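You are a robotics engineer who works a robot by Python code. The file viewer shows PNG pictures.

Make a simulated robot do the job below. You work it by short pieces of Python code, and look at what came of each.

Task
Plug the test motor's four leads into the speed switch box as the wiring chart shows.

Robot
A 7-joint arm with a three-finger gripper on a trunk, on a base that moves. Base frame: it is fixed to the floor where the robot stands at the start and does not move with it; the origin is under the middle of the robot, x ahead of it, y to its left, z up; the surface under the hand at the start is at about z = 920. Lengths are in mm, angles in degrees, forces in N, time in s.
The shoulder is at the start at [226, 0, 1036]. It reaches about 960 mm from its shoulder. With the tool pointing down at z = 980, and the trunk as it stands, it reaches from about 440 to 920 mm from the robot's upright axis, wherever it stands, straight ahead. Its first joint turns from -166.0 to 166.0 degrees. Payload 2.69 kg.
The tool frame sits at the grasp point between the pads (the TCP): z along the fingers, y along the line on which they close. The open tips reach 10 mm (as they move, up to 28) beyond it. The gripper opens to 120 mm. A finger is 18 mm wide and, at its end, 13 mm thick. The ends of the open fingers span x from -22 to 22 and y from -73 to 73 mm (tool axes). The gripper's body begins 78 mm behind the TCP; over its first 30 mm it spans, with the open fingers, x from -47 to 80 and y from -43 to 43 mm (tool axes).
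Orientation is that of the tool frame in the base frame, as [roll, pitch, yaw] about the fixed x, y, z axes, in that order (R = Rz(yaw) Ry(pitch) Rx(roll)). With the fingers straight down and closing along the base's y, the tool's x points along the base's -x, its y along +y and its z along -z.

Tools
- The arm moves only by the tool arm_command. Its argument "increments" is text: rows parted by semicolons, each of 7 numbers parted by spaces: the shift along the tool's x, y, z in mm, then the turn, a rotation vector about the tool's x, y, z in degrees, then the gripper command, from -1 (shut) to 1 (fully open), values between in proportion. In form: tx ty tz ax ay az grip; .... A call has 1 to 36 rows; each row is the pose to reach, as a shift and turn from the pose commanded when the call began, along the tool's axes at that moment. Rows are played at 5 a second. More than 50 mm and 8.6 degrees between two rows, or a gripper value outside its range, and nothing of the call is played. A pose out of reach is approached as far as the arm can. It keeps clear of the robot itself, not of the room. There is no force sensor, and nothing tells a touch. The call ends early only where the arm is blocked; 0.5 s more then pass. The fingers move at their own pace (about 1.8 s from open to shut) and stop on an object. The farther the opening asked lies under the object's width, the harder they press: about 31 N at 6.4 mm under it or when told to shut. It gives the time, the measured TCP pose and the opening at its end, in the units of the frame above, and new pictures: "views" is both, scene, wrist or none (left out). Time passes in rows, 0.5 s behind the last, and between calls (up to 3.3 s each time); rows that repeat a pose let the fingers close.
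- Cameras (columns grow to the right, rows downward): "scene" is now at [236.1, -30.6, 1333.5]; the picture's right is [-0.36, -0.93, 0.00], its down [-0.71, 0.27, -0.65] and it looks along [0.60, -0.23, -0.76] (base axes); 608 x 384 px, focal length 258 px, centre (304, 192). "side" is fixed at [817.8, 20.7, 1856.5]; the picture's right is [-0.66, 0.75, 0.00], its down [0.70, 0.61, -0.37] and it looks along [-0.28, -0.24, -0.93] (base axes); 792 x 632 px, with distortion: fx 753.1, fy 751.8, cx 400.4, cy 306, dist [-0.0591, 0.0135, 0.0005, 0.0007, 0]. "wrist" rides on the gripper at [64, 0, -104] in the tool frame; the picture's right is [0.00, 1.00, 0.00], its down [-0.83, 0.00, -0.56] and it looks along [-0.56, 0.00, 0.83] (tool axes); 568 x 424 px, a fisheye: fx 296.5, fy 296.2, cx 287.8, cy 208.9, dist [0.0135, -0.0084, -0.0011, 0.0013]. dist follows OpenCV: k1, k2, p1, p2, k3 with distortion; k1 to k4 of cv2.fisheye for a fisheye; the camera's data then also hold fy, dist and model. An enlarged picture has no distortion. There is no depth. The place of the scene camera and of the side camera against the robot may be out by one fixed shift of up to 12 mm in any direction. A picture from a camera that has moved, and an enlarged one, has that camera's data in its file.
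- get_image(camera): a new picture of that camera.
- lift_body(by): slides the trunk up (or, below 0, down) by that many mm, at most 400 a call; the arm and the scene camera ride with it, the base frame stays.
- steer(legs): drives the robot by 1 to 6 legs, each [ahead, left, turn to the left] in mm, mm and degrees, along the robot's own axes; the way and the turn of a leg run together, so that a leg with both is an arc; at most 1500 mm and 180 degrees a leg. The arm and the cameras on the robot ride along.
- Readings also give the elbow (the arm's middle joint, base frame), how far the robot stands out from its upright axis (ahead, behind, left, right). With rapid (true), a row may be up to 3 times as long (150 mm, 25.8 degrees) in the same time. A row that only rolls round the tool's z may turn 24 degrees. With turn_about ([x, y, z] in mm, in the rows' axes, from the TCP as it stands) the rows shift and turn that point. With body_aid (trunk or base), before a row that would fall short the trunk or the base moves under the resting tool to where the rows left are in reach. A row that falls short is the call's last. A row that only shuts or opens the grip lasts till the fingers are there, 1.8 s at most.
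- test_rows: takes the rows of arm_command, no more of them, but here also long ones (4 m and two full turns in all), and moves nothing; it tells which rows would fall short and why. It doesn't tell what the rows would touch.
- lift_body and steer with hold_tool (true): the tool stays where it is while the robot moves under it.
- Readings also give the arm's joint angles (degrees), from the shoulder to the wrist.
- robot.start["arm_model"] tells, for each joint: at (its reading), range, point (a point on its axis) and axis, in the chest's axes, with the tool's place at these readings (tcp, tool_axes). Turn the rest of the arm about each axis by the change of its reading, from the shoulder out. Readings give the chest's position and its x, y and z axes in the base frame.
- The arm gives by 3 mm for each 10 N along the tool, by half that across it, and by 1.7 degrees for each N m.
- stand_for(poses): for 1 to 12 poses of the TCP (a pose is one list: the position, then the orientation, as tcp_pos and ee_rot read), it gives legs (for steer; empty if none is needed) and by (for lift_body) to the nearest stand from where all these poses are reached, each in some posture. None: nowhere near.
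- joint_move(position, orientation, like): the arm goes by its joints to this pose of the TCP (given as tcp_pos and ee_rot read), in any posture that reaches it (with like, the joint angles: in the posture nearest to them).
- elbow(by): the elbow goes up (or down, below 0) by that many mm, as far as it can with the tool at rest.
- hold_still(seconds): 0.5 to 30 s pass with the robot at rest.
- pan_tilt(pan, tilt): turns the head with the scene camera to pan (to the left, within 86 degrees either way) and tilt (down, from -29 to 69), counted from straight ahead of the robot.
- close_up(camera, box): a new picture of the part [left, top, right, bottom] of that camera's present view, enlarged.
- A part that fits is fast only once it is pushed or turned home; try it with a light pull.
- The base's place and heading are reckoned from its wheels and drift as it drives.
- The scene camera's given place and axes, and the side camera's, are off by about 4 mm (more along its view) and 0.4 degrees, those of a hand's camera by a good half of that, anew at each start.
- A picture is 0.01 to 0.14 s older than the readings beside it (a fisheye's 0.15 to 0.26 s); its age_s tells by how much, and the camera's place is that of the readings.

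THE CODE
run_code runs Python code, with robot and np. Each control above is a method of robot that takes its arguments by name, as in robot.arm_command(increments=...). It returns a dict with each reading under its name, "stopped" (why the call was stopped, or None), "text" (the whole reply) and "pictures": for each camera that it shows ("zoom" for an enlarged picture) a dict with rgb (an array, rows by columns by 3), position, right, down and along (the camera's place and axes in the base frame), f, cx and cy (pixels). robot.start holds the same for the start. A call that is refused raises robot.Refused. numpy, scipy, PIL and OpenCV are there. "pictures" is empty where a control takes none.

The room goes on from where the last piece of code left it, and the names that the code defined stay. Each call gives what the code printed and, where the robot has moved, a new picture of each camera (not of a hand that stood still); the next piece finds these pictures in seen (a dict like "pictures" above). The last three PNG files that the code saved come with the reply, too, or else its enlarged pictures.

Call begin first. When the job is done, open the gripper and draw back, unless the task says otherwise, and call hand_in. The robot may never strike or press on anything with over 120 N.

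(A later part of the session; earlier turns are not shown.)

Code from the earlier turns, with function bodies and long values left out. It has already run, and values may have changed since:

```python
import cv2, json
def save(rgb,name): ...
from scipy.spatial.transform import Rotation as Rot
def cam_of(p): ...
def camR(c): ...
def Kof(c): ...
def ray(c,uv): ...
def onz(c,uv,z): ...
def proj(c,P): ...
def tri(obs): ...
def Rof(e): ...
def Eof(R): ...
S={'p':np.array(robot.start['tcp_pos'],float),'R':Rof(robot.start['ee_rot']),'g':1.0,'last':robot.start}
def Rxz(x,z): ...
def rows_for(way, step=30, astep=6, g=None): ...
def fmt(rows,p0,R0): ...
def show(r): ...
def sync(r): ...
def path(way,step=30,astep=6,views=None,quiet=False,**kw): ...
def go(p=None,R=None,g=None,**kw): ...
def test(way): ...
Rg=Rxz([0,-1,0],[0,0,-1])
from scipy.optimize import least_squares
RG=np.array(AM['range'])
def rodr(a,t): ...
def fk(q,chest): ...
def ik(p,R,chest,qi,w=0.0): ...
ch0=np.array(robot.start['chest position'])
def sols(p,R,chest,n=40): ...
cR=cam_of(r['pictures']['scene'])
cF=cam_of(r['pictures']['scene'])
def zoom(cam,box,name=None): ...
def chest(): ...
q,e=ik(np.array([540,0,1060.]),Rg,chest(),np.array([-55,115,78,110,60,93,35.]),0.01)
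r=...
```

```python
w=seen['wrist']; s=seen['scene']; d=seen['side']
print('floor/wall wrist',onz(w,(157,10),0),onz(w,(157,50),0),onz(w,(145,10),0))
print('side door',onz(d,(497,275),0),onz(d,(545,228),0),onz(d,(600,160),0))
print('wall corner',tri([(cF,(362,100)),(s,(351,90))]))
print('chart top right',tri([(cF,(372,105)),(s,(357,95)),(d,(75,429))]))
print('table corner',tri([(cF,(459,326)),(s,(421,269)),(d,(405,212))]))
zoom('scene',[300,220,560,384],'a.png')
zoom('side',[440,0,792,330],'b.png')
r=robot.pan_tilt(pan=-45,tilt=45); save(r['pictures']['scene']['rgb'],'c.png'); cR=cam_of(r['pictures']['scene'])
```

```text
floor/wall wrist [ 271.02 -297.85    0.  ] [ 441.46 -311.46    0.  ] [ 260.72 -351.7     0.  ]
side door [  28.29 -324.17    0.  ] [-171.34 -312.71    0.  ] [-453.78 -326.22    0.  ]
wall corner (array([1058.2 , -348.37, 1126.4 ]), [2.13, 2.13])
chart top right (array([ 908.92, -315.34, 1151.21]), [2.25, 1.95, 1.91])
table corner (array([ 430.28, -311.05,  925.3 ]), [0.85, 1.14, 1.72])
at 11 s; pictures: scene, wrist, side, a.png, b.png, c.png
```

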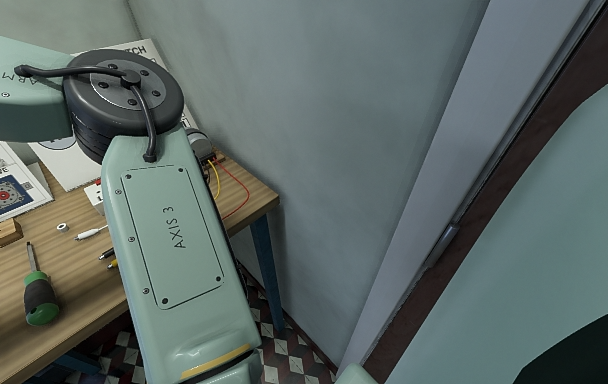

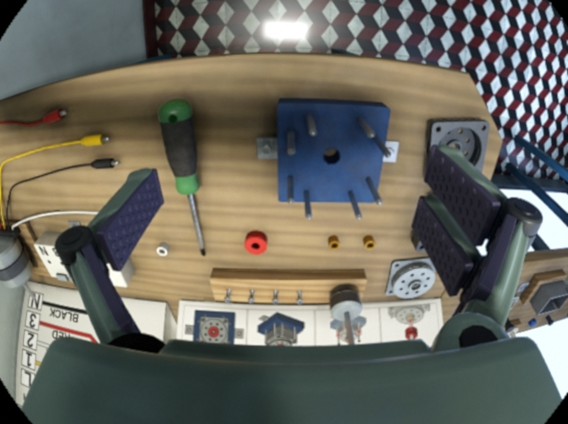

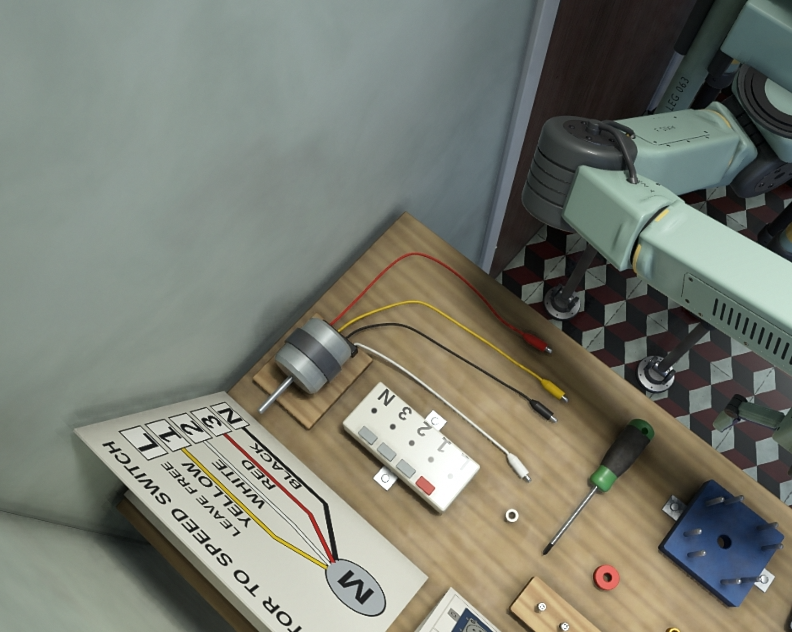

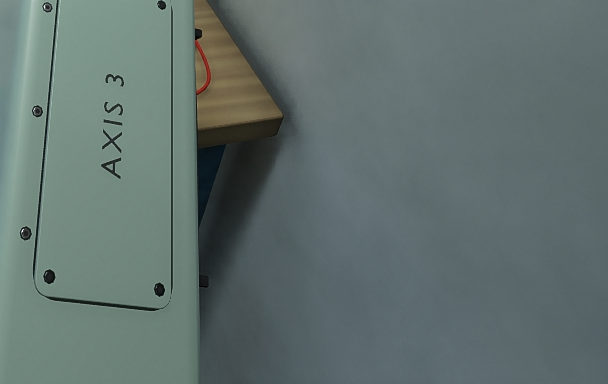

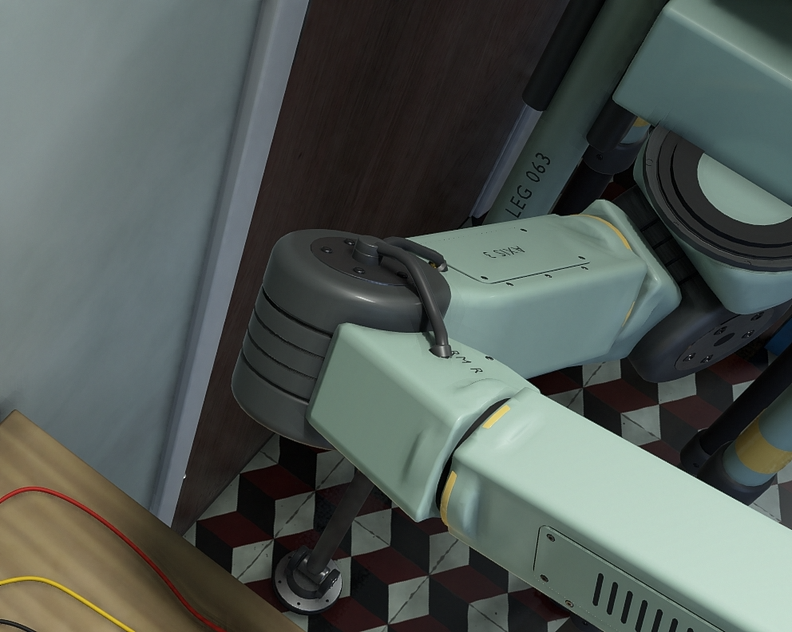

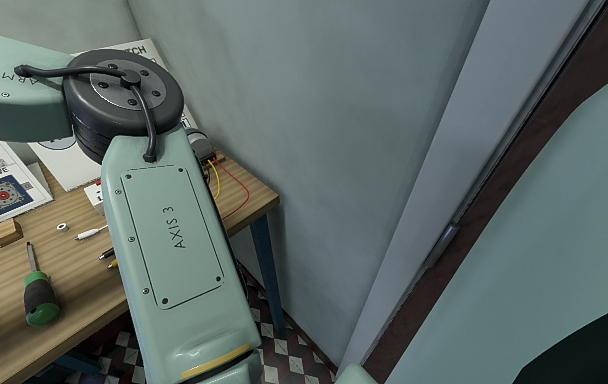

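```python
r=robot.pan_tilt(pan=45,tilt=45); save(r['pictures']['scene']['rgb'],'c.png'); cL=cam_of(r['pictures']['scene'])
def Rins(psi,al):
    psi,al=np.radians([psi,al]); return Rxz([0,0,1],[np.cos(psi)*np.cos(al),np.sin(psi)*np.cos(al),-np.sin(al)])
def simpath(way,ch,q,n=8):
    out=[];p,R,_=fk(q,ch)
    for p1,R1 in way:
        p1=np.array(p1,float);rv=Rot.from_matrix(R.T@R1).as_rotvec()
        for t in np.linspace(0,1,n+1)[1:]:
            q,e=ik(p+(p1-p)*t,R@Rot.from_rotvec(rv*t).as_matrix(),ch,q,0.02); pts=fk(q,ch)[2]
            out.append(np.r_[q,e,pts[3],np.minimum(q-RG[:,0],RG[:,1]-q).min()])
        print('  ',q.round(0),'elb',pts[3].round(0),'wr',pts[5].round(0))
        p,R=p1,R1
    out=np.array(out); print('   maxerr %.1f min elb y %.0f min margin %.0f max step %.0f'%(out[:,7].max(),out[:,9].min(),out[:,11].min(),np.abs(np.diff(out[:,:7],axis=0)).max()))
for d in ([-120,200],[-60,250],[-180,200]):
  for psi in (0,-20):
    ch=ch0+[d[0],d[1],0]; print(d,psi)
    q,e=ik(np.array([530,0,1000.]),Rg,ch,np.array([80,110,-80,100,110,-95,-30.]),0.02)
    simpath([([460,-30,950],Rg),([612,20,950],Rg),([600,0,1060],Rg),([640,-100,1060],Rins(psi,6)),([655,-147,982],Rins(psi,6)),([655,-57,982],Rins(psi,6))],ch,q)
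```

```text
[-120, 200] 0
   [ 93. 102. -75. 115. 108. -98. -65.] elb [ 125. -150. 1122.] wr [ 460.  -30. 1185.]
   [ 66. 104. -82.  90. 104. -98. -64.] elb [ 277. -104. 1129.] wr [ 612.   20. 1185.]
   [  67.  112.  -75.   81.  110. -107.  -69.] elb [ 269.  -89. 1179.] wr [ 600.    0. 1295.]
   [ 104.   90.  -83.  119.   44.  -19. -130.] elb [  51. -157. 1042.] wr [ 406. -100. 1085.]
   [ 103.   85.  -91.  110.   40.  -10. -135.] elb [  59. -156. 1003.] wr [ 421. -147. 1007.]
   [ 101.   74.  -86.  123.   30.  -27. -132.] elb [  77. -146.  937.] wr [ 421.  -57. 1007.]
   maxerr 0.0 min elb y -159 min margin 8 max step 19
[-120, 200] -20
   [ 93. 102. -75. 115. 108. -98. -65.] elb [ 125. -150. 1122.] wr [ 460.  -30. 1185.]
   [ 66. 104. -82.  90. 104. -98. -64.] elb [ 277. -104. 1129.] wr [ 612.   20. 1185.]
   [  67.  112.  -75.   81.  110. -107.  -69.] elb [ 269.  -89. 1179.] wr [ 600.    0. 1295.]
   [ 99.  97. -85. 127.  16. -48. -95.] elb [  85. -158. 1082.] wr [ 420.  -20. 1085.]
   [ 99.  87. -93. 119.   4. -41. -96.] elb [  86. -160. 1015.] wr [ 435.  -67. 1007.]
   [ 93.  86. -93. 129.   2. -56. -95.] elb [ 123. -160. 1007.] wr [ 435.   23. 1007.]
   maxerr 0.0 min elb y -160 min margin 8 max step 16
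[-60, 250] 0
   [ 104.   99.  -72.  118.  107. -101.  -73.] elb [ 115. -101. 1104.] wr [ 460.  -30. 1185.]
   [ 78. 102. -79.  98. 104. -99. -67.] elb [ 272.  -85. 1120.] wr [ 612.   20. 1185.]
   [  78.  110.  -71.   89.  111. -108.  -73.] elb [ 267.  -69. 1171.] wr [ 600.    0. 1295.]
   [ 113.   80.  -76.  119.   77.  -23. -169.] elb [ 59. -91. 982.] wr [ 406. -100. 1085.]
   [ 110.  101. -102.  110.   79.   10. -163.] elb [  75.  -94. 1097.] wr [ 421. -147. 1007.]
   [ 112.   70.  -84.  124.   53.  -23. -158.] elb [ 71. -78. 918.] wr [ 421.  -57. 1007.]
   maxerr 0.0 min elb y -106 min margin 0 max step 28
[-60, 250] -20
   [ 104.   99.  -72.  118.  107. -101.  -73.] elb [ 115. -101. 1104.] wr [ 460.  -30. 1185.]
   [ 78. 102. -79.  98. 104. -99. -67.] elb [ 272.  -85. 1120.] wr [ 612.   20. 1185.]
   [  78.  110.  -71.   89.  111. -108.  -73.] elb [ 267.  -69. 1171.] wr [ 600.    0. 1295.]
   [ 111.   87.  -80.  129.   24.  -41. -111.] elb [  72.  -98. 1025.] wr [ 420.  -20. 1085.]
   [ 110.   78.  -88.  121.   15.  -33. -114.] elb [ 77. -92. 964.] wr [ 435.  -67. 1007.]
   [ 107.   74.  -88.  133.    9.  -48. -112.] elb [ 99. -91. 939.] wr [ 435.   23. 1007.]
   maxerr 0.0 min elb y -103 min margin 7 max step 13
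[-180, 200] 0
   [ 83. 104. -78. 104. 106. -97. -66.] elb [ 120. -141. 1130.] wr [ 460.  -30. 1185.]
   [ 57. 104. -85.  76. 103. -98. -70.] elb [ 267.  -71. 1128.] wr [ 612.   20. 1185.]
   [  56.  112.  -81.   66.  107. -107.  -76.] elb [ 262.  -53. 1179.] wr [ 600.    0. 1295.]
   [  95.   92.  -84.  110.   38.  -18. -124.] elb [  51. -161. 1054.] wr [ 406. -100. 1085.]
   [  94.   86.  -91.  101.   34.  -10. -128.] elb [  59. -160. 1009.] wr [ 421. -147. 1007.]
   [  91.   76.  -85.  113.   25.  -26. -126.] elb [  75. -151.  955.] wr [ 421.  -57. 1007.]
   maxerr 0.0 min elb y -161 min margin 8 max step 18
[-180, 200] -20
   [ 83. 104. -78. 104. 106. -97. -66.] elb [ 120. -141. 1130.] wr [ 460.  -30. 1185.]
   [ 57. 104. -85.  76. 103. -98. -70.] elb [ 267.  -71. 1128.] wr [ 612.   20. 1185.]
   [  56.  112.  -81.   66.  107. -107.  -76.] elb [ 262.  -53. 1179.] wr [ 600.    0. 1295.]
   [ 90. 100. -89. 117.  15. -47. -91.] elb [  84. -153. 1102.] wr [ 420.  -20. 1085.]
   [ 89.  90. -95. 110.   3. -40. -90.] elb [  86. -159. 1036.] wr [ 435.  -67. 1007.]
   [ 84.  90. -95. 119.   2. -55. -89.] elb [ 120. -153. 1032.] wr [ 435.   23. 1007.]
   maxerr 0.0 min elb y -159 min margin 8 max step 17
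at 13 s; pictures: scene, wrist, side, c.png
```

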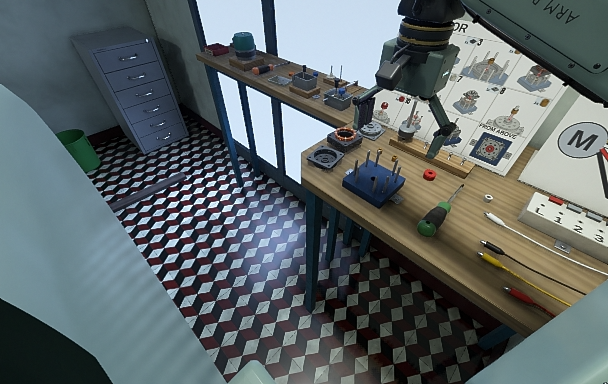

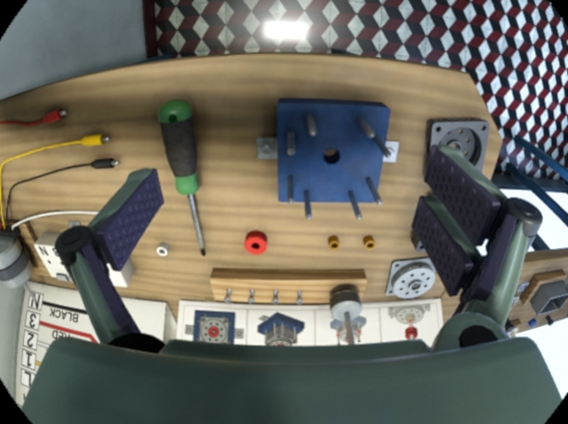

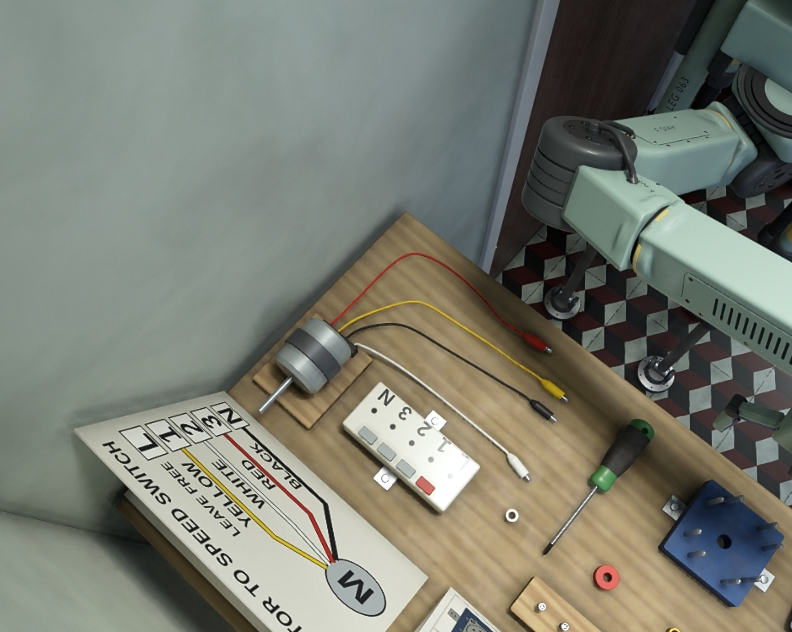

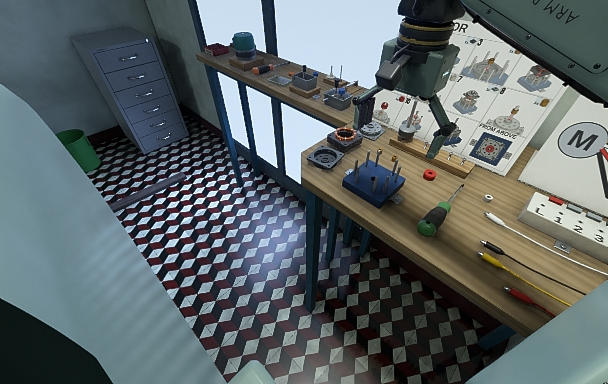

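```python
r=robot.steer(legs=[[-20,200,0]]); show(r); print(r['robot x, y, heading']); sync(r)
q,e=ik(np.array([540,30,1070.]),Rg,chest(),np.array([75,115,-78,95,112,-102,-66.]),0.01); print(q,e,fk(q,chest())[2][3])
try:
    r=robot.joint_move(position=[540,30,1070],orientation=[180,0,-90],like=[float(v) for v in q]); show(r); sync(r)
except robot.Refused as ex: print(ex)
r=robot.pan_tilt(pan=-22,tilt=35)
```

```text
t 15.2 tcp [454.8, 417.9, 1099.9] rot [179.9, 0.0, 179.7] open 120.2 J [26.0, 115.5, -64.8, 98.6, -59.4, 108.4, -96.6] elb [389.0, 88.3, 1205.8] chest z 1036.5 stopped None
[-139.3, 200.0, -0.0]
[  72.58  116.4   -74.17   91.34  117.59 -103.52  -64.17] 0.00023534241916520465 [ 214.75  -92.67 1205.2 ]
t 21.5 tcp [540.4, 31.1, 1070.6] rot [179.8, 0.2, -89.8] open 120.2 J [70.6, 112.2, -70.4, 90.9, 113.9, -107.9, -62.5] elb [225.8, -99.9, 1184.1] chest z 1035.4 stopped None
at 23 s; pictures: scene, wrist, side
```

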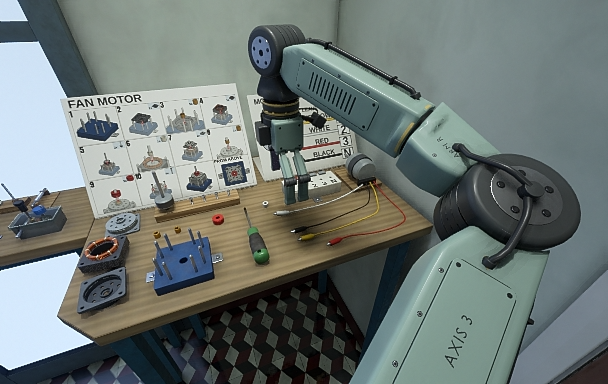

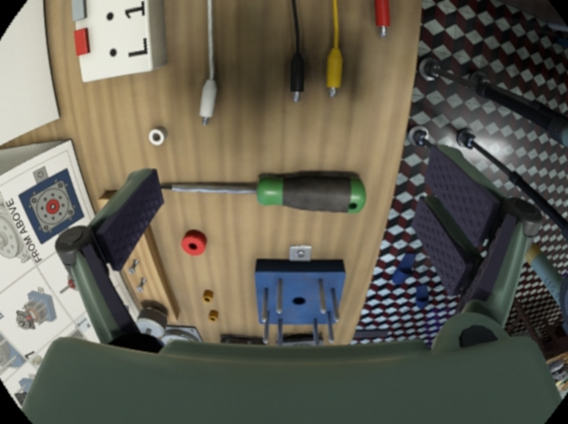

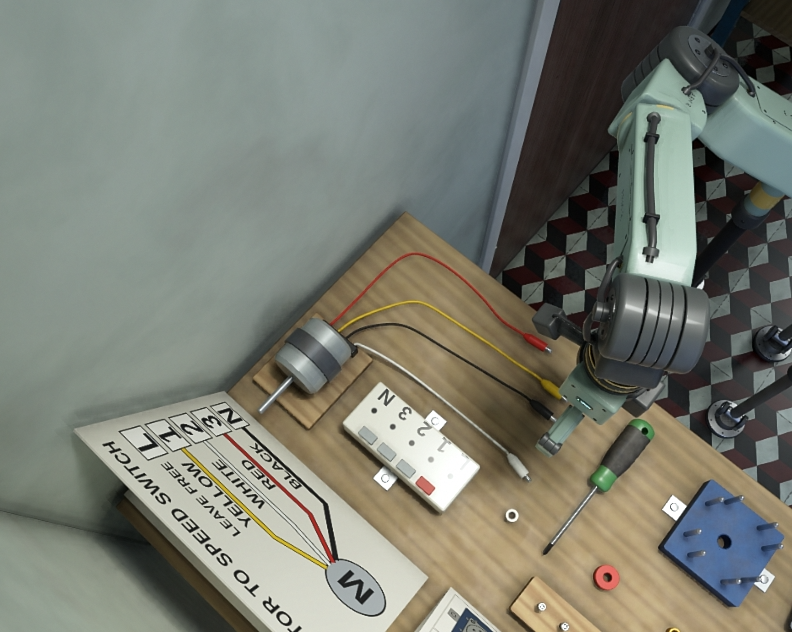

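```python
def gof(mm): return mm/60.0-1.0
S['p']=np.array([540,30,1070.]);S['R']=Rg
r=path([([540,-20,1020],Rg,gof(12)),(None,None,None),(None,None,None),(None,None,None),(None,None,None)])
r=robot.hold_still(seconds=1); show(r)
im=robot.get_image(camera='scene')['pictures']['scene']
u=proj(im,S['p']); print(u)
zsn=zoom('scene',[u[0]-60,u[1]-45,u[0]+60,u[1]+30],'a.png')
zw=zoom('wrist',[188,130,388,330],'b.png'); print(cam_of(zw),zw['rgb'].shape)
```

```text
t 24.9 tcp [539.9, -19.3, 1020.8] rot [-179.8, 0.0, -90.1] open 12.1 J [75.0, 107.8, -74.2, 92.4, 109.0, -104.1, -67.8] elb [208.0, -121.6, 1156.4] chest z 1035.8 stopped None
   err [-0.1  0.7  0.8] [-0.  -0.2 -0.1]
t 25.9 tcp [539.9, -19.3, 1020.8] rot [-179.8, 0.0, -90.1] open 12.1 J [75.0, 107.8, -74.2, 92.3, 109.0, -104.1, -67.8] elb [209.5, -118.7, 1154.6] chest z 1035.8 stopped None
[307.47 195.51]
{'position': array([ 541.1,  -80.9, 1123.9]), 'right': array([-1., -0., -0.]), 'down': array([-0.  ,  0.83,  0.56]), 'along': array([ 0.  ,  0.56, -0.83]), 'f': 764.5, 'cx': 283.3, 'cy': 220.0, 'age_s': 0.234} (568, 568, 3)
at 26 s; pictures: scene, wrist, side, a.png, b.png
```

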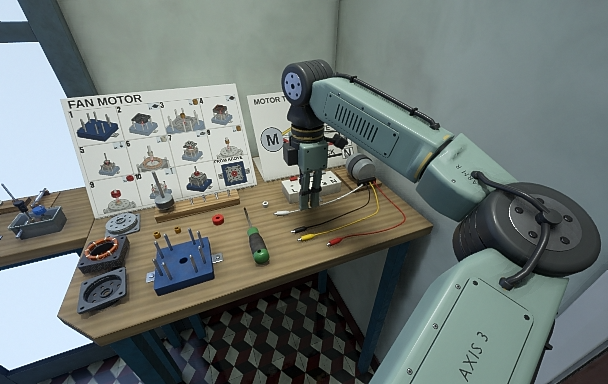

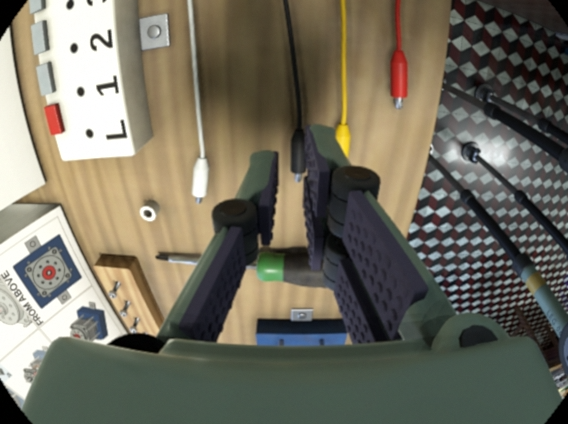

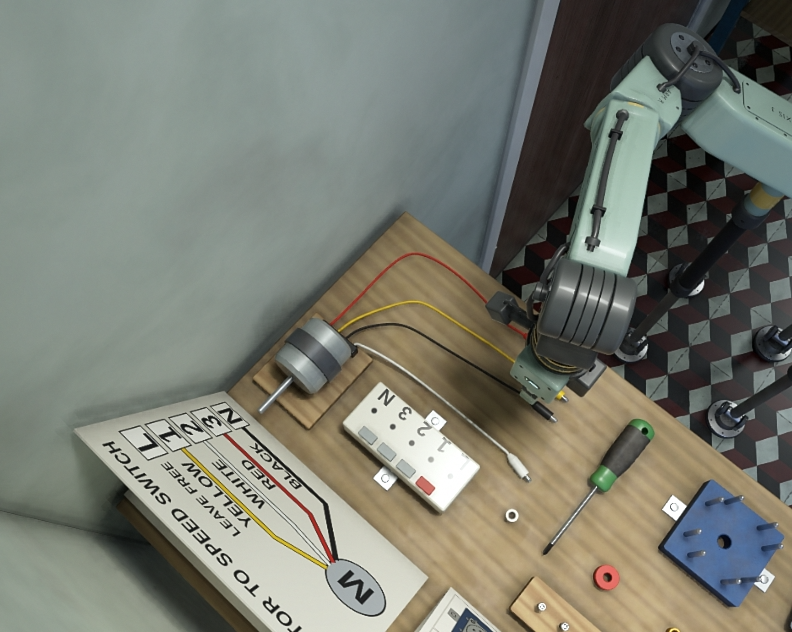

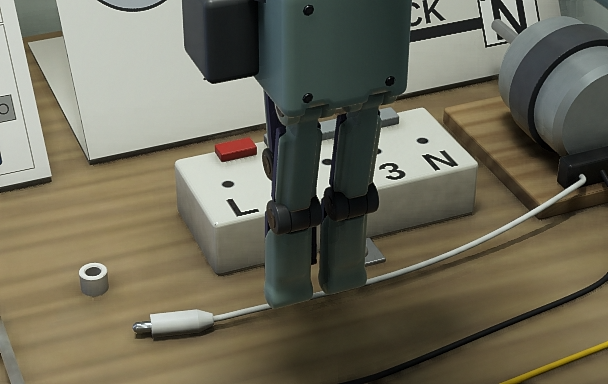

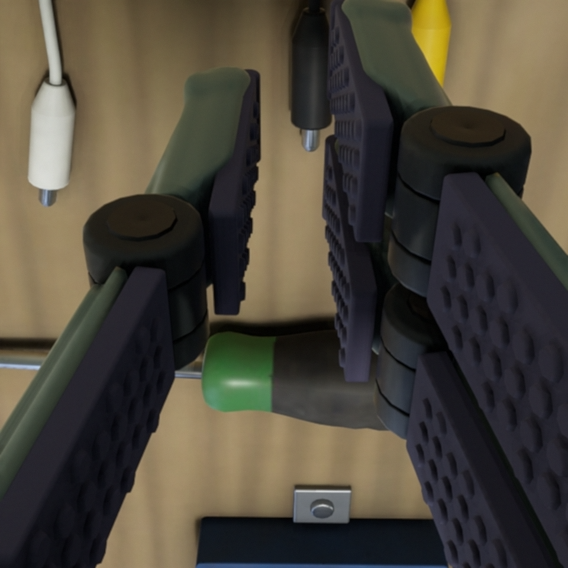

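```python
CAMP=np.array([64,0,-104.])
def totool(c,r):
    R=Rof(r['ee_rot']);p=np.array(r['tcp_pos']); c=dict(c)
    c['position']=R.T@(np.array(c['position'])-p)
    for k in('right','down','along'): c[k]=R.T@np.array(c[k])
    return c
zt=totool(zw,S['last']); print(cam_of(zt))
def ony(c,uv,y):
    o,d=ray(c,uv); return o+d*(y-o[1])/d[1]
def onx(c,uv,x):
    o,d=ray(c,uv); return o+d*(x-o[0])/d[0]
print('single pad tip top',onx(zt,(258,71),9),'rear top',onx(zt,(241,275),9),'rear bot',onx(zt,(240,312),-9))
print('lower pad tip top',onx(zt,(328,138),-4),'rear bot',onx(zt,(347,379),-22),'upper rear top',onx(zt,(366,122),22))
SK={'N':np.array([675.5,-147,958.]),'3':np.array([675.5,-117,958.]),'2':np.array([675.5,-87,958.]),'1':np.array([675.5,-57,958.]),'L':np.array([675.5,-27,958.])}
DATA=[]
def rec(pts,m=25):
    r=S['last']; im=robot.get_image(camera='wrist')['pictures']['wrist']
    uv=proj(im,pts).reshape(-1,2); lo=np.maximum(uv.min(0)-m,0); hi=np.minimum(uv.max(0)+m,[568,424])
    z=zoom('wrist',[lo[0],lo[1],hi[0],hi[1]])
    DATA.append(dict(p=S['p'].copy(),R=S['R'].copy(),pr=np.array(r['tcp_pos']),Rr=Rof(r['ee_rot']),z=z,im=im,q=np.array(r['joint angles'])))
    return z
def Rz(a): return Rot.from_euler('z',a,degrees=True).as_matrix()
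def Rx(a): return Rot.from_euler('x',a,degrees=True).as_matrix()
def Ry(a): return Rot.from_euler('y',a,degrees=True).as_matrix()
sk=np.array(list(SK.values()))
way=[([600,-90,1040],Rg),([660,-80,1030],Rg)]
go(g=gof(100))
for p,R in way:
    go(p,R); robot.hold_still(seconds=0.5); rec(sk)
test([([640,-90,1060],Rg,None),([630,-90,1060],Rins(-20,6),None),([655,-140,982],None,None)])
def montage(ims,name,w=500,cols=3):
    ims=[cv2.resize(np.asarray(i),(w,int(round(i.shape[0]*w/i.shape[1]))),interpolation=cv2.INTER_AREA) for i in ims]
    h=max(i.shape[0] for i in ims); cols=min(cols,len(ims)); rows=(len(ims)+cols-1)//cols
    M=np.zeros((h*rows,w*cols,3),np.uint8)
    for k,i in enumerate(ims): M[(k//cols)*h:(k//cols)*h+i.shape[0],(k%cols)*w:(k%cols+1)*w]=i
    save(M,name)
montage([d['z']['rgb'] for d in DATA],'a.png')
```

```text
{'position': array([  61.6 ,   -1.67, -103.09]), 'right': array([ 0.,  1., -0.]), 'down': array([-0.83,  0.  , -0.56]), 'along': array([-0.56,  0.  ,  0.83]), 'f': 764.5, 'cx': 283.3, 'cy': 220.0, 'age_s': 0.234}
single pad tip top [ 9.   -5.75 22.05] rear top [  9.    -6.09 -35.64] rear bot [ -9.    -7.36 -20.99]
lower pad tip top [-4.    6.94 21.95] rear bot [-22.     8.35 -21.09] upper rear top [ 22.     8.1  -23.63]
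t 27.3 tcp [539.9, -19.3, 1020.8] rot [-179.8, 0.0, -90.1] open 100.0 J [75.0, 107.8, -74.2, 92.3, 109.0, -104.1, -67.8] elb [209.5, -118.7, 1154.6] chest z 1035.8 stopped None
   err [-0.1  0.7  0.8] [-0.  -0.2 -0.1]
t 28.5 tcp [599.6, -89.6, 1040.0] rot [180.0, 0.2, -90.1] open 100.0 J [65.4, 109.1, -78.3, 67.5, 104.2, -107.5, -83.8] elb [256.0, -92.2, 1161.2] chest z 1034.2 stopped None
   err [-0.4  0.4  0. ] [ 0.2 -0.  -0.1]
t 30.0 tcp [660.2, -79.8, 1029.4] rot [179.9, 0.1, -90.1] open 100.0 J [53.0, 108.7, -82.9, 51.1, 100.8, -107.0, -89.2] elb [319.7, -50.2, 1152.4] chest z 1034.0 stopped None
   err [ 0.2  0.2 -0.6] [ 0.1  0.1 -0.1]
every row is in reach
at 30 s; pictures: scene, wrist, side, a.png
```

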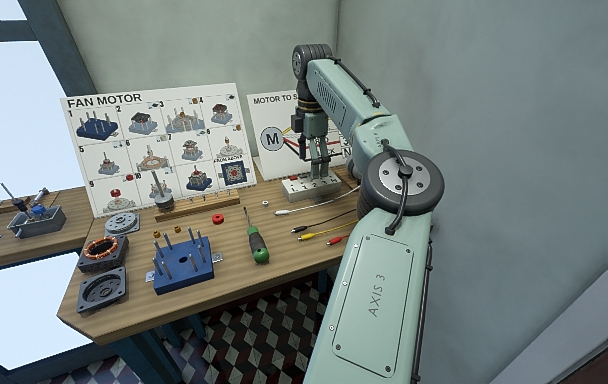

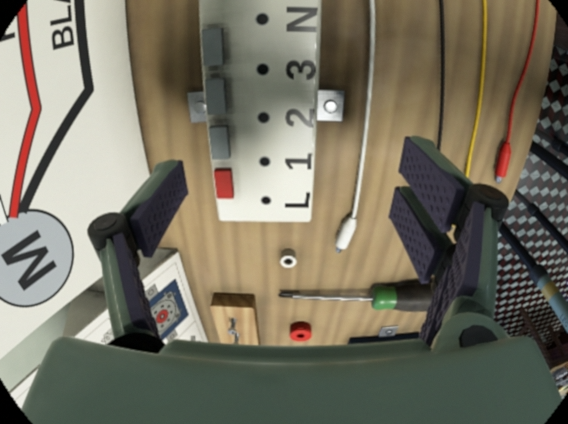

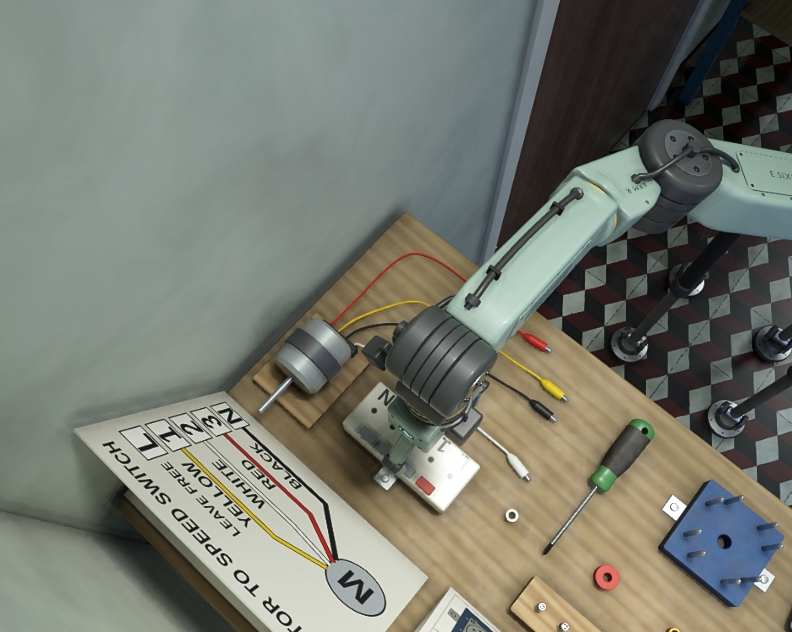

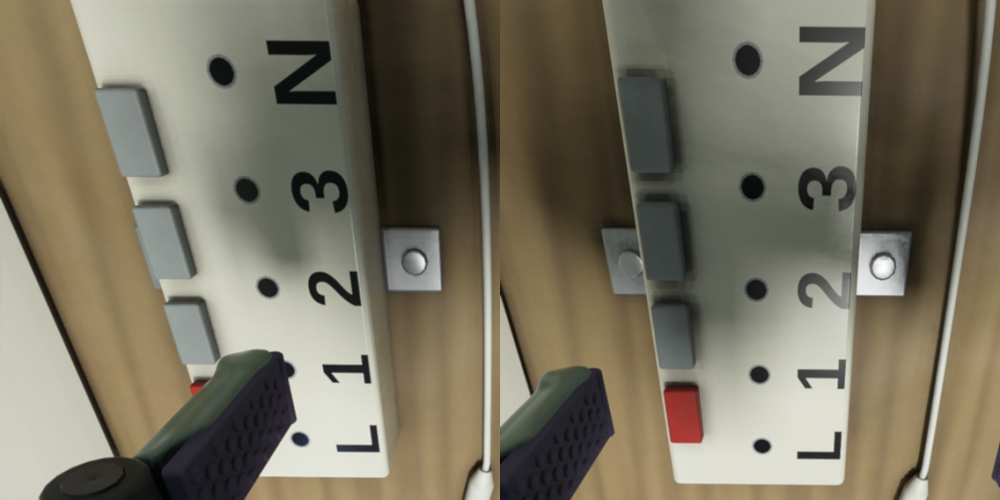

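```python
way=[([670,-120,1015],Rz(-25)@Rg),([650,-110,1060],Rz(-25)@Rg),([640,-80,1060],Rins(-45,50)),([640,-80,1060],Rins(-20,30)),([630,-80,1060],Rins(-20,6)),([640,-80,1020],Rins(-20,6))]
for p,R in way:
    r=go(p,R)
    if r['stopped']: break
    robot.hold_still(seconds=0.5); rec(sk)
for d in DATA:
    c=d['z']; print(d['Rr'].T@(c['position']-d['pr']), d['R'].T@(c['position']-d['p']), Rot.from_matrix(d['Rr'].T@camR(c)).as_euler('xyz',degrees=True))
montage([d['z']['rgb'] for d in DATA[2:]],'a.png')
im=robot.get_image(camera='scene')['pictures']['scene']
u=proj(im,S['p']); zsn=zoom('scene',[u[0]-100,u[1]-60,u[0]+100,u[1]+66],'b.png')
```

```text
t 31.9 tcp [670.9, -120.5, 1014.3] rot [179.8, -0.1, -114.9] open 100.0 J [49.4, 107.2, -84.6, 39.8, 97.1, -106.8, -73.1] elb [337.3, -36.2, 1143.6] chest z 1033.9 stopped None
   err [ 0.9 -0.5 -0.7] [-0.01  0.22  0.1 ]
t 33.2 tcp [649.5, -109.8, 1060.8] rot [-180.0, -0.1, -114.7] open 100.0 J [52.3, 110.6, -82.7, 44.2, 99.6, -109.7, -70.6] elb [321.1, -44.1, 1165.3] chest z 1038.1 stopped None
   err [-0.5  0.2  0.8] [-0.09  0.04  0.3 ]
t 36.9 tcp [639.5, -79.9, 1060.6] rot [-179.9, -39.8, -44.8] open 100.0 J [74.3, 109.0, -75.4, 98.9, 73.5, -88.0, -109.3] elb [205.8, -113.8, 1161.4] chest z 1035.6 stopped None
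   err [-0.5  0.1  0.6] [0.2  0.09 0.26]
t 39.0 tcp [639.7, -79.5, 1060.3] rot [179.9, -60.2, -19.8] open 100.0 J [89.1, 98.5, -73.7, 115.9, 57.2, -62.4, -122.9] elb [123.1, -153.2, 1100.4] chest z 1037.2 stopped None
   err [-0.3  0.5  0.3] [-0.11 -0.17  0.11]
t 40.6 tcp [629.7, -80.0, 1059.7] rot [-179.7, -84.1, -20.3] open 100.0 J [93.9, 83.0, -78.7, 127.1, 17.9, -55.5, -110.4] elb [96.4, -158.6, 1001.0] chest z 1037.2 stopped None
   err [-0.3  0.  -0.3] [-0.01 -0.1  -0.  ]
t 42.3 tcp [640.2, -79.7, 1019.2] rot [-178.9, -84.1, -21.2] open 100.0 J [93.1, 78.6, -83.0, 125.9, 11.3, -54.2, -109.6] elb [100.5, -154.4, 970.9] chest z 1037.2 stopped None
   err [ 0.2  0.3 -0.8] [ 0.07 -0.13 -0.11]
[  62.03   -0.71 -105.32] [  62.    -0.2 -105.1] [-33.55  -0.21  89.68]
[  62.42   -0.63 -104.71] [  62.4   -0.9 -104. ] [-33.75  -0.33  89.71]
[  63.5     1.63 -104.88] [  63.39    0.12 -104.3 ] [-33.73  -0.13  89.51]
[  62.69   -2.66 -102.69] [  62.52   -2.45 -103.6 ] [-33.78   0.02  89.81]
[  63.31   -0.45 -103.05] [  63.73    0.07 -103.56] [-33.8    0.07  89.84]
[  64.02   -1.46 -102.51] [  63.7    -1.81 -103.28] [-33.98   0.01  89.87]
[  63.68   -0.24 -102.73] [  63.17   -0.1  -103.09] [-33.74   0.04  89.78]
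[  64.5     0.32 -103.59] [  63.53   -0.06 -103.54] [-33.76  -0.13  89.76]
at 43 s; pictures: scene, wrist, side, a.png, b.png
```

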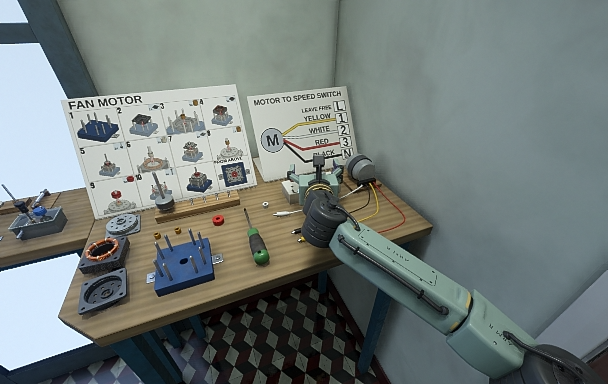

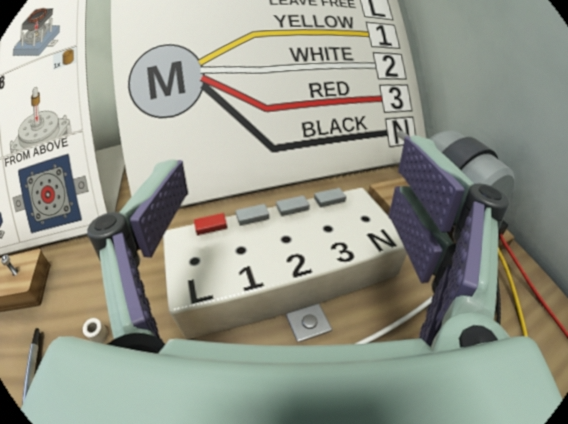

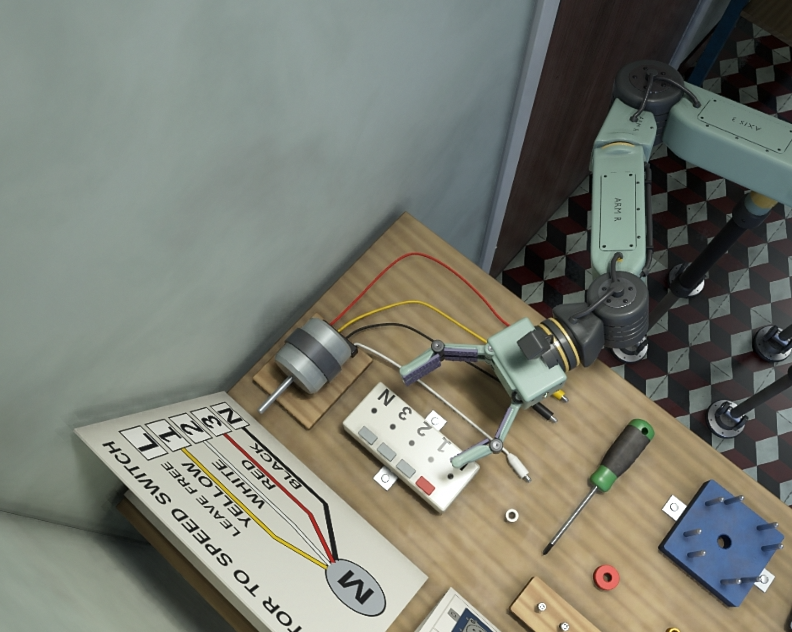

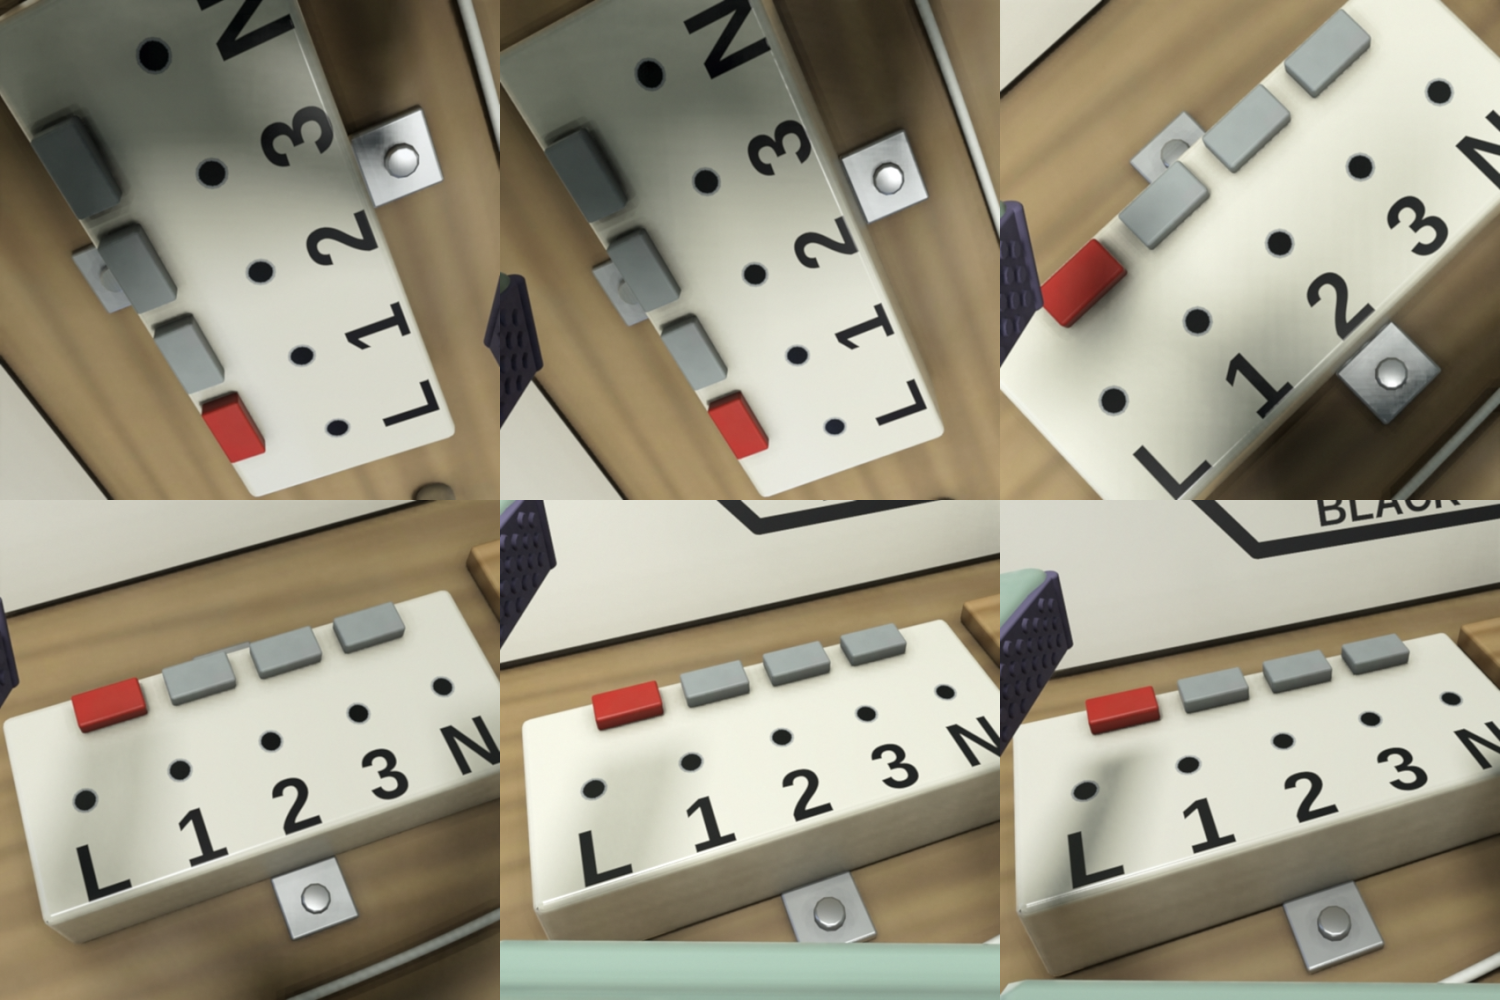

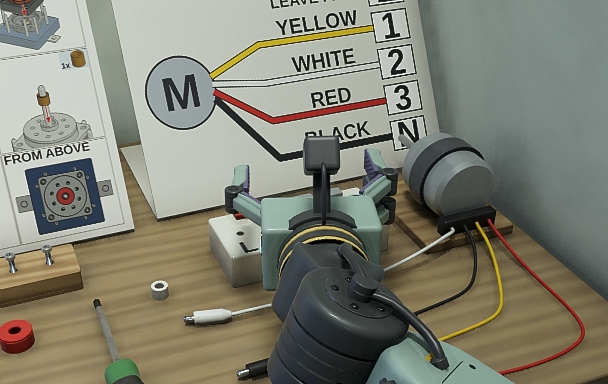

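```python
def dots(z,pts,rad=3.3,tol=8):
    g=cv2.cvtColor(z['rgb'].astype(np.uint8),cv2.COLOR_RGB2GRAY).astype(float); out={}
    for k,P in pts.items():
        uv=proj(z,P); dist=(P-z['position'])@camR(z)[:,2]; s=z['f']/dist; W=int((tol+rad)*s)
        x0,y0=max(0,int(uv[0])-W),max(0,int(uv[1])-W); sub=g[y0:int(uv[1])+W,x0:int(uv[0])+W]
        if sub.size<100: continue
        sb=cv2.GaussianBlur(sub,(0,0),1.0)
        th=sb.min()+0.35*(np.percentile(sb,70)-sb.min())
        cs,_=cv2.findContours((sb<th).astype(np.uint8),cv2.RETR_EXTERNAL,cv2.CHAIN_APPROX_NONE); best=None
        for c in cs:
            if len(c)<15: continue
            (cx,cy),(a,b),an=cv2.fitEllipse(c); A=cv2.contourArea(c)
            if abs(A/(np.pi*a*b/4)-1)>0.04 or not(0.7<max(a,b)/(2*rad*s)<1.4): continue
            if c[:,0,0].min()==0 or c[:,0,1].min()==0 or c[:,0,0].max()==sub.shape[1]-1 or c[:,0,1].max()==sub.shape[0]-1: continue
            m=cv2.moments(c); p=np.array([m['m10']/m['m00']+x0,m['m01']/m['m00']+y0]); e=np.linalg.norm(p-uv)
            if best is None or e<best[0]: best=(e,p)
        if best: out[k]=best[1]
    return out
for d in DATA:
    d['dots']=dots(d['z'],SK); print({k:(v-proj(d['z'],SK[k])).round(1) for k,v in d['dots'].items()})
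RC0=np.array([[0,1,0],[-0.8321,0,-0.5546],[-0.5546,0,0.8321]]).T
U,_,Vt=np.linalg.svd(RC0);RC0=U@Vt
def mkcam(z,p,R,x):
    c=dict(z); Rc=R@Rot.from_rotvec(x[3:6],degrees=True).as_matrix()@RC0
    c['position']=p+R@(CAMP+x[:3]); c['right'],c['down'],c['along']=Rc.T; return c
def pose_of(d,mode):
    if mode=='cmd': return d['p'],d['R']
    if mode=='read': return d['pr'],d['Rr']
    if mode=='cam':
        R=camR(d['z'])@RC0.T; return d['z']['position']-R@CAMP,R
    if mode=='avg':
        ps=[pose_of(d,m) for m in('cmd','read')]; return (ps[0][0]+ps[1][0])/2,Rot.from_matrix([p[1] for p in ps]).mean().as_matrix()
IDX={'N':-2,'3':-1,'2':0,'1':1,'L':2}
def socks(x): return {k:x[6:9]+i*x[9]*np.array([-np.sin(np.radians(x[10])),np.cos(np.radians(x[10])),0]) for k,i in IDX.items()}
def calib(mode,D):
    def f(x):
        res=[];s=socks(x)
        for d in D:
            c=mkcam(d['z'],*pose_of(d,mode),x)
            for k,uv in d['dots'].items():
                dist=(s[k]-c['position'])@c['along']; res+=list((proj(c,s[k])-uv)*dist/c['f'])
        return np.r_[res,x[:3]/3,x[3:6]/0.3]
    s=least_squares(f,np.r_[np.zeros(6),675,-87,958,30,0]); print(mode,s.x,'rms',np.sqrt(np.mean(s.fun[:-6]**2)).round(2)); return s.x
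for m in('cmd','read','cam','avg'): X=calib(m,DATA)
```

```text
{'N': array([ -5.4, -21.7]), '3': array([ -5.2, -17.8]), '2': array([ -5.1, -15.1]), 'L': array([ -5.1, -11.1])}
{'N': array([ -2.4, -21.6]), '3': array([ -2.6, -17.9]), '2': array([ -3.2, -15.2]), '1': array([ -3.4, -12.8]), 'L': array([ -3.5, -11. ])}
{'N': array([ -4.9, -21.1]), '3': array([ -4.2, -18.4]), '2': array([ -3.8, -15.6]), '1': array([ -3.4, -13.6]), 'L': array([ -3.1, -11.7])}
{'N': array([-13.6, -14.6]), '3': array([-13.2, -13. ]), '2': array([-12.6, -11.4]), '1': array([-12.2, -10.1]), 'L': array([-11.7,  -8.8])}
{'N': array([ 16.9, -12. ]), '3': array([ 17.2, -13.4]), '2': array([ 17.4, -15. ]), '1': array([ 17.7, -16.4]), 'L': array([ 17.9, -18.3])}
{'N': array([12. , -5.2]), '3': array([12.8, -6.5]), '2': array([13.8, -7.7]), '1': array([14.7, -8.8]), 'L': array([ 15.9, -10.3])}
{'N': array([14.8, -2.7]), '3': array([16.3, -3.8]), '2': array([18. , -5.1]), '1': array([19.9, -6.5]), 'L': array([22.5, -8.2])}
{'N': array([13.7, -0.8]), '3': array([15.3, -1.8]), '2': array([17.1, -3. ]), '1': array([19.2, -4.2]), 'L': array([22.4, -5.7])}
cmd [ -1.55  -1.81   1.7    0.33   0.02  -0.53 677.65 -91.44 955.61  29.98
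  -0.05] rms 0.29
read [ -1.    -1.5    0.15   0.37   0.09  -0.39 678.01 -91.12 954.32  30.37
  -0.07] rms 0.42
cam [ -0.04  -0.95   0.64  -0.15  -0.01   0.07 676.35 -91.58 957.8   29.8
  -0.48] rms 0.54
avg [ -1.27  -1.66   0.92   0.35   0.05  -0.46 677.84 -91.28 954.96  30.18
  -0.06] rms 0.33
at 43 s; pictures: none, as the robot has not moved
```

```python
X=calib('cmd',DATA); SK=socks(X); print(SK)
def wz(pts,m=25,name=None):
    im=robot.get_image(camera='wrist')['pictures']['wrist']; im=mkcam(im,S['p'],S['R'],X)
    uv=proj(im,pts).reshape(-1,2); lo=np.maximum(uv.min(0)-m,0); hi=np.minimum(uv.max(0)+m,[568,424])
    z=zoom('wrist',[lo[0],lo[1],hi[0],hi[1]],name); z=mkcam(z,S['p'],S['R'],X); z['p']=S['p'].copy(); z['R']=S['R'].copy(); return z
def oz(cam,P,hw,hh=None,name=None):
    im=robot.get_image(camera=cam)['pictures'][cam]; u=proj(im,P); hh=hh or hw*im['rgb'].shape[0]/im['rgb'].shape[1]
    return zoom(cam,[u[0]-hw,u[1]-hh,u[0]+hw,u[1]+hh],name)
ztc=mkcam(zw,np.zeros(3),np.eye(3),X)
print('single pad tip top',onx(ztc,(258,71),9),'rear top',onx(ztc,(241,275),9),'rear bot',onx(ztc,(240,312),-9))
print('lower pad tip top',onx(ztc,(328,138),-4),'rear bot',onx(ztc,(347,379),-22),'upper rear top',onx(ztc,(366,122),22))
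path([([620,-60,1060],None,None),([580,-30,1060],Rins(-45,50),None),([540,0,1040],Rg,None),([535,-20,1000],Rg,None)])
robot.hold_still(seconds=0.5)
PB=np.array([[535,-15,926],[535,26,926],[507,-20,926],[507,20,926]])
zA=wz(PB,20,'a.png')
Pbox=S['p']+S['R']@[-45,0,-105]
s1=oz('scene',Pbox,55,name='b.png'); s2=oz('side',Pbox,80,name='c.png')
```

```text
cmd [ -1.55  -1.81   1.7    0.33   0.02  -0.53 677.65 -91.44 955.61  29.98
  -0.05] rms 0.29
{'N': array([ 677.61, -151.4 ,  955.61]), '3': array([ 677.63, -121.42,  955.61]), '2': array([677.65, -91.44, 955.61]), '1': array([677.68, -61.46, 955.61]), 'L': array([677.7 , -31.48, 955.61])}
single pad tip top [ 9.   -6.55 25.74] rear top [  9.    -6.52 -33.43] rear bot [ -9.    -7.8  -18.82]
lower pad tip top [-4.    6.44 25.31] rear bot [-22.     8.18 -18.92] upper rear top [ 22.     7.89 -20.43]
t 47.9 tcp [535.5, -21.6, 999.3] rot [179.8, 0.1, -89.9] open 100.0 J [76.1, 106.6, -75.5, 94.6, 108.3, -102.8, -67.6] elb [202.8, -122.3, 1146.2] chest z 1034.6 stopped None
   err [ 0.5 -1.6 -0.7] [0.1 0.2 0.1]
at 48 s; pictures: scene, wrist, side, a.png, b.png, c.png
```

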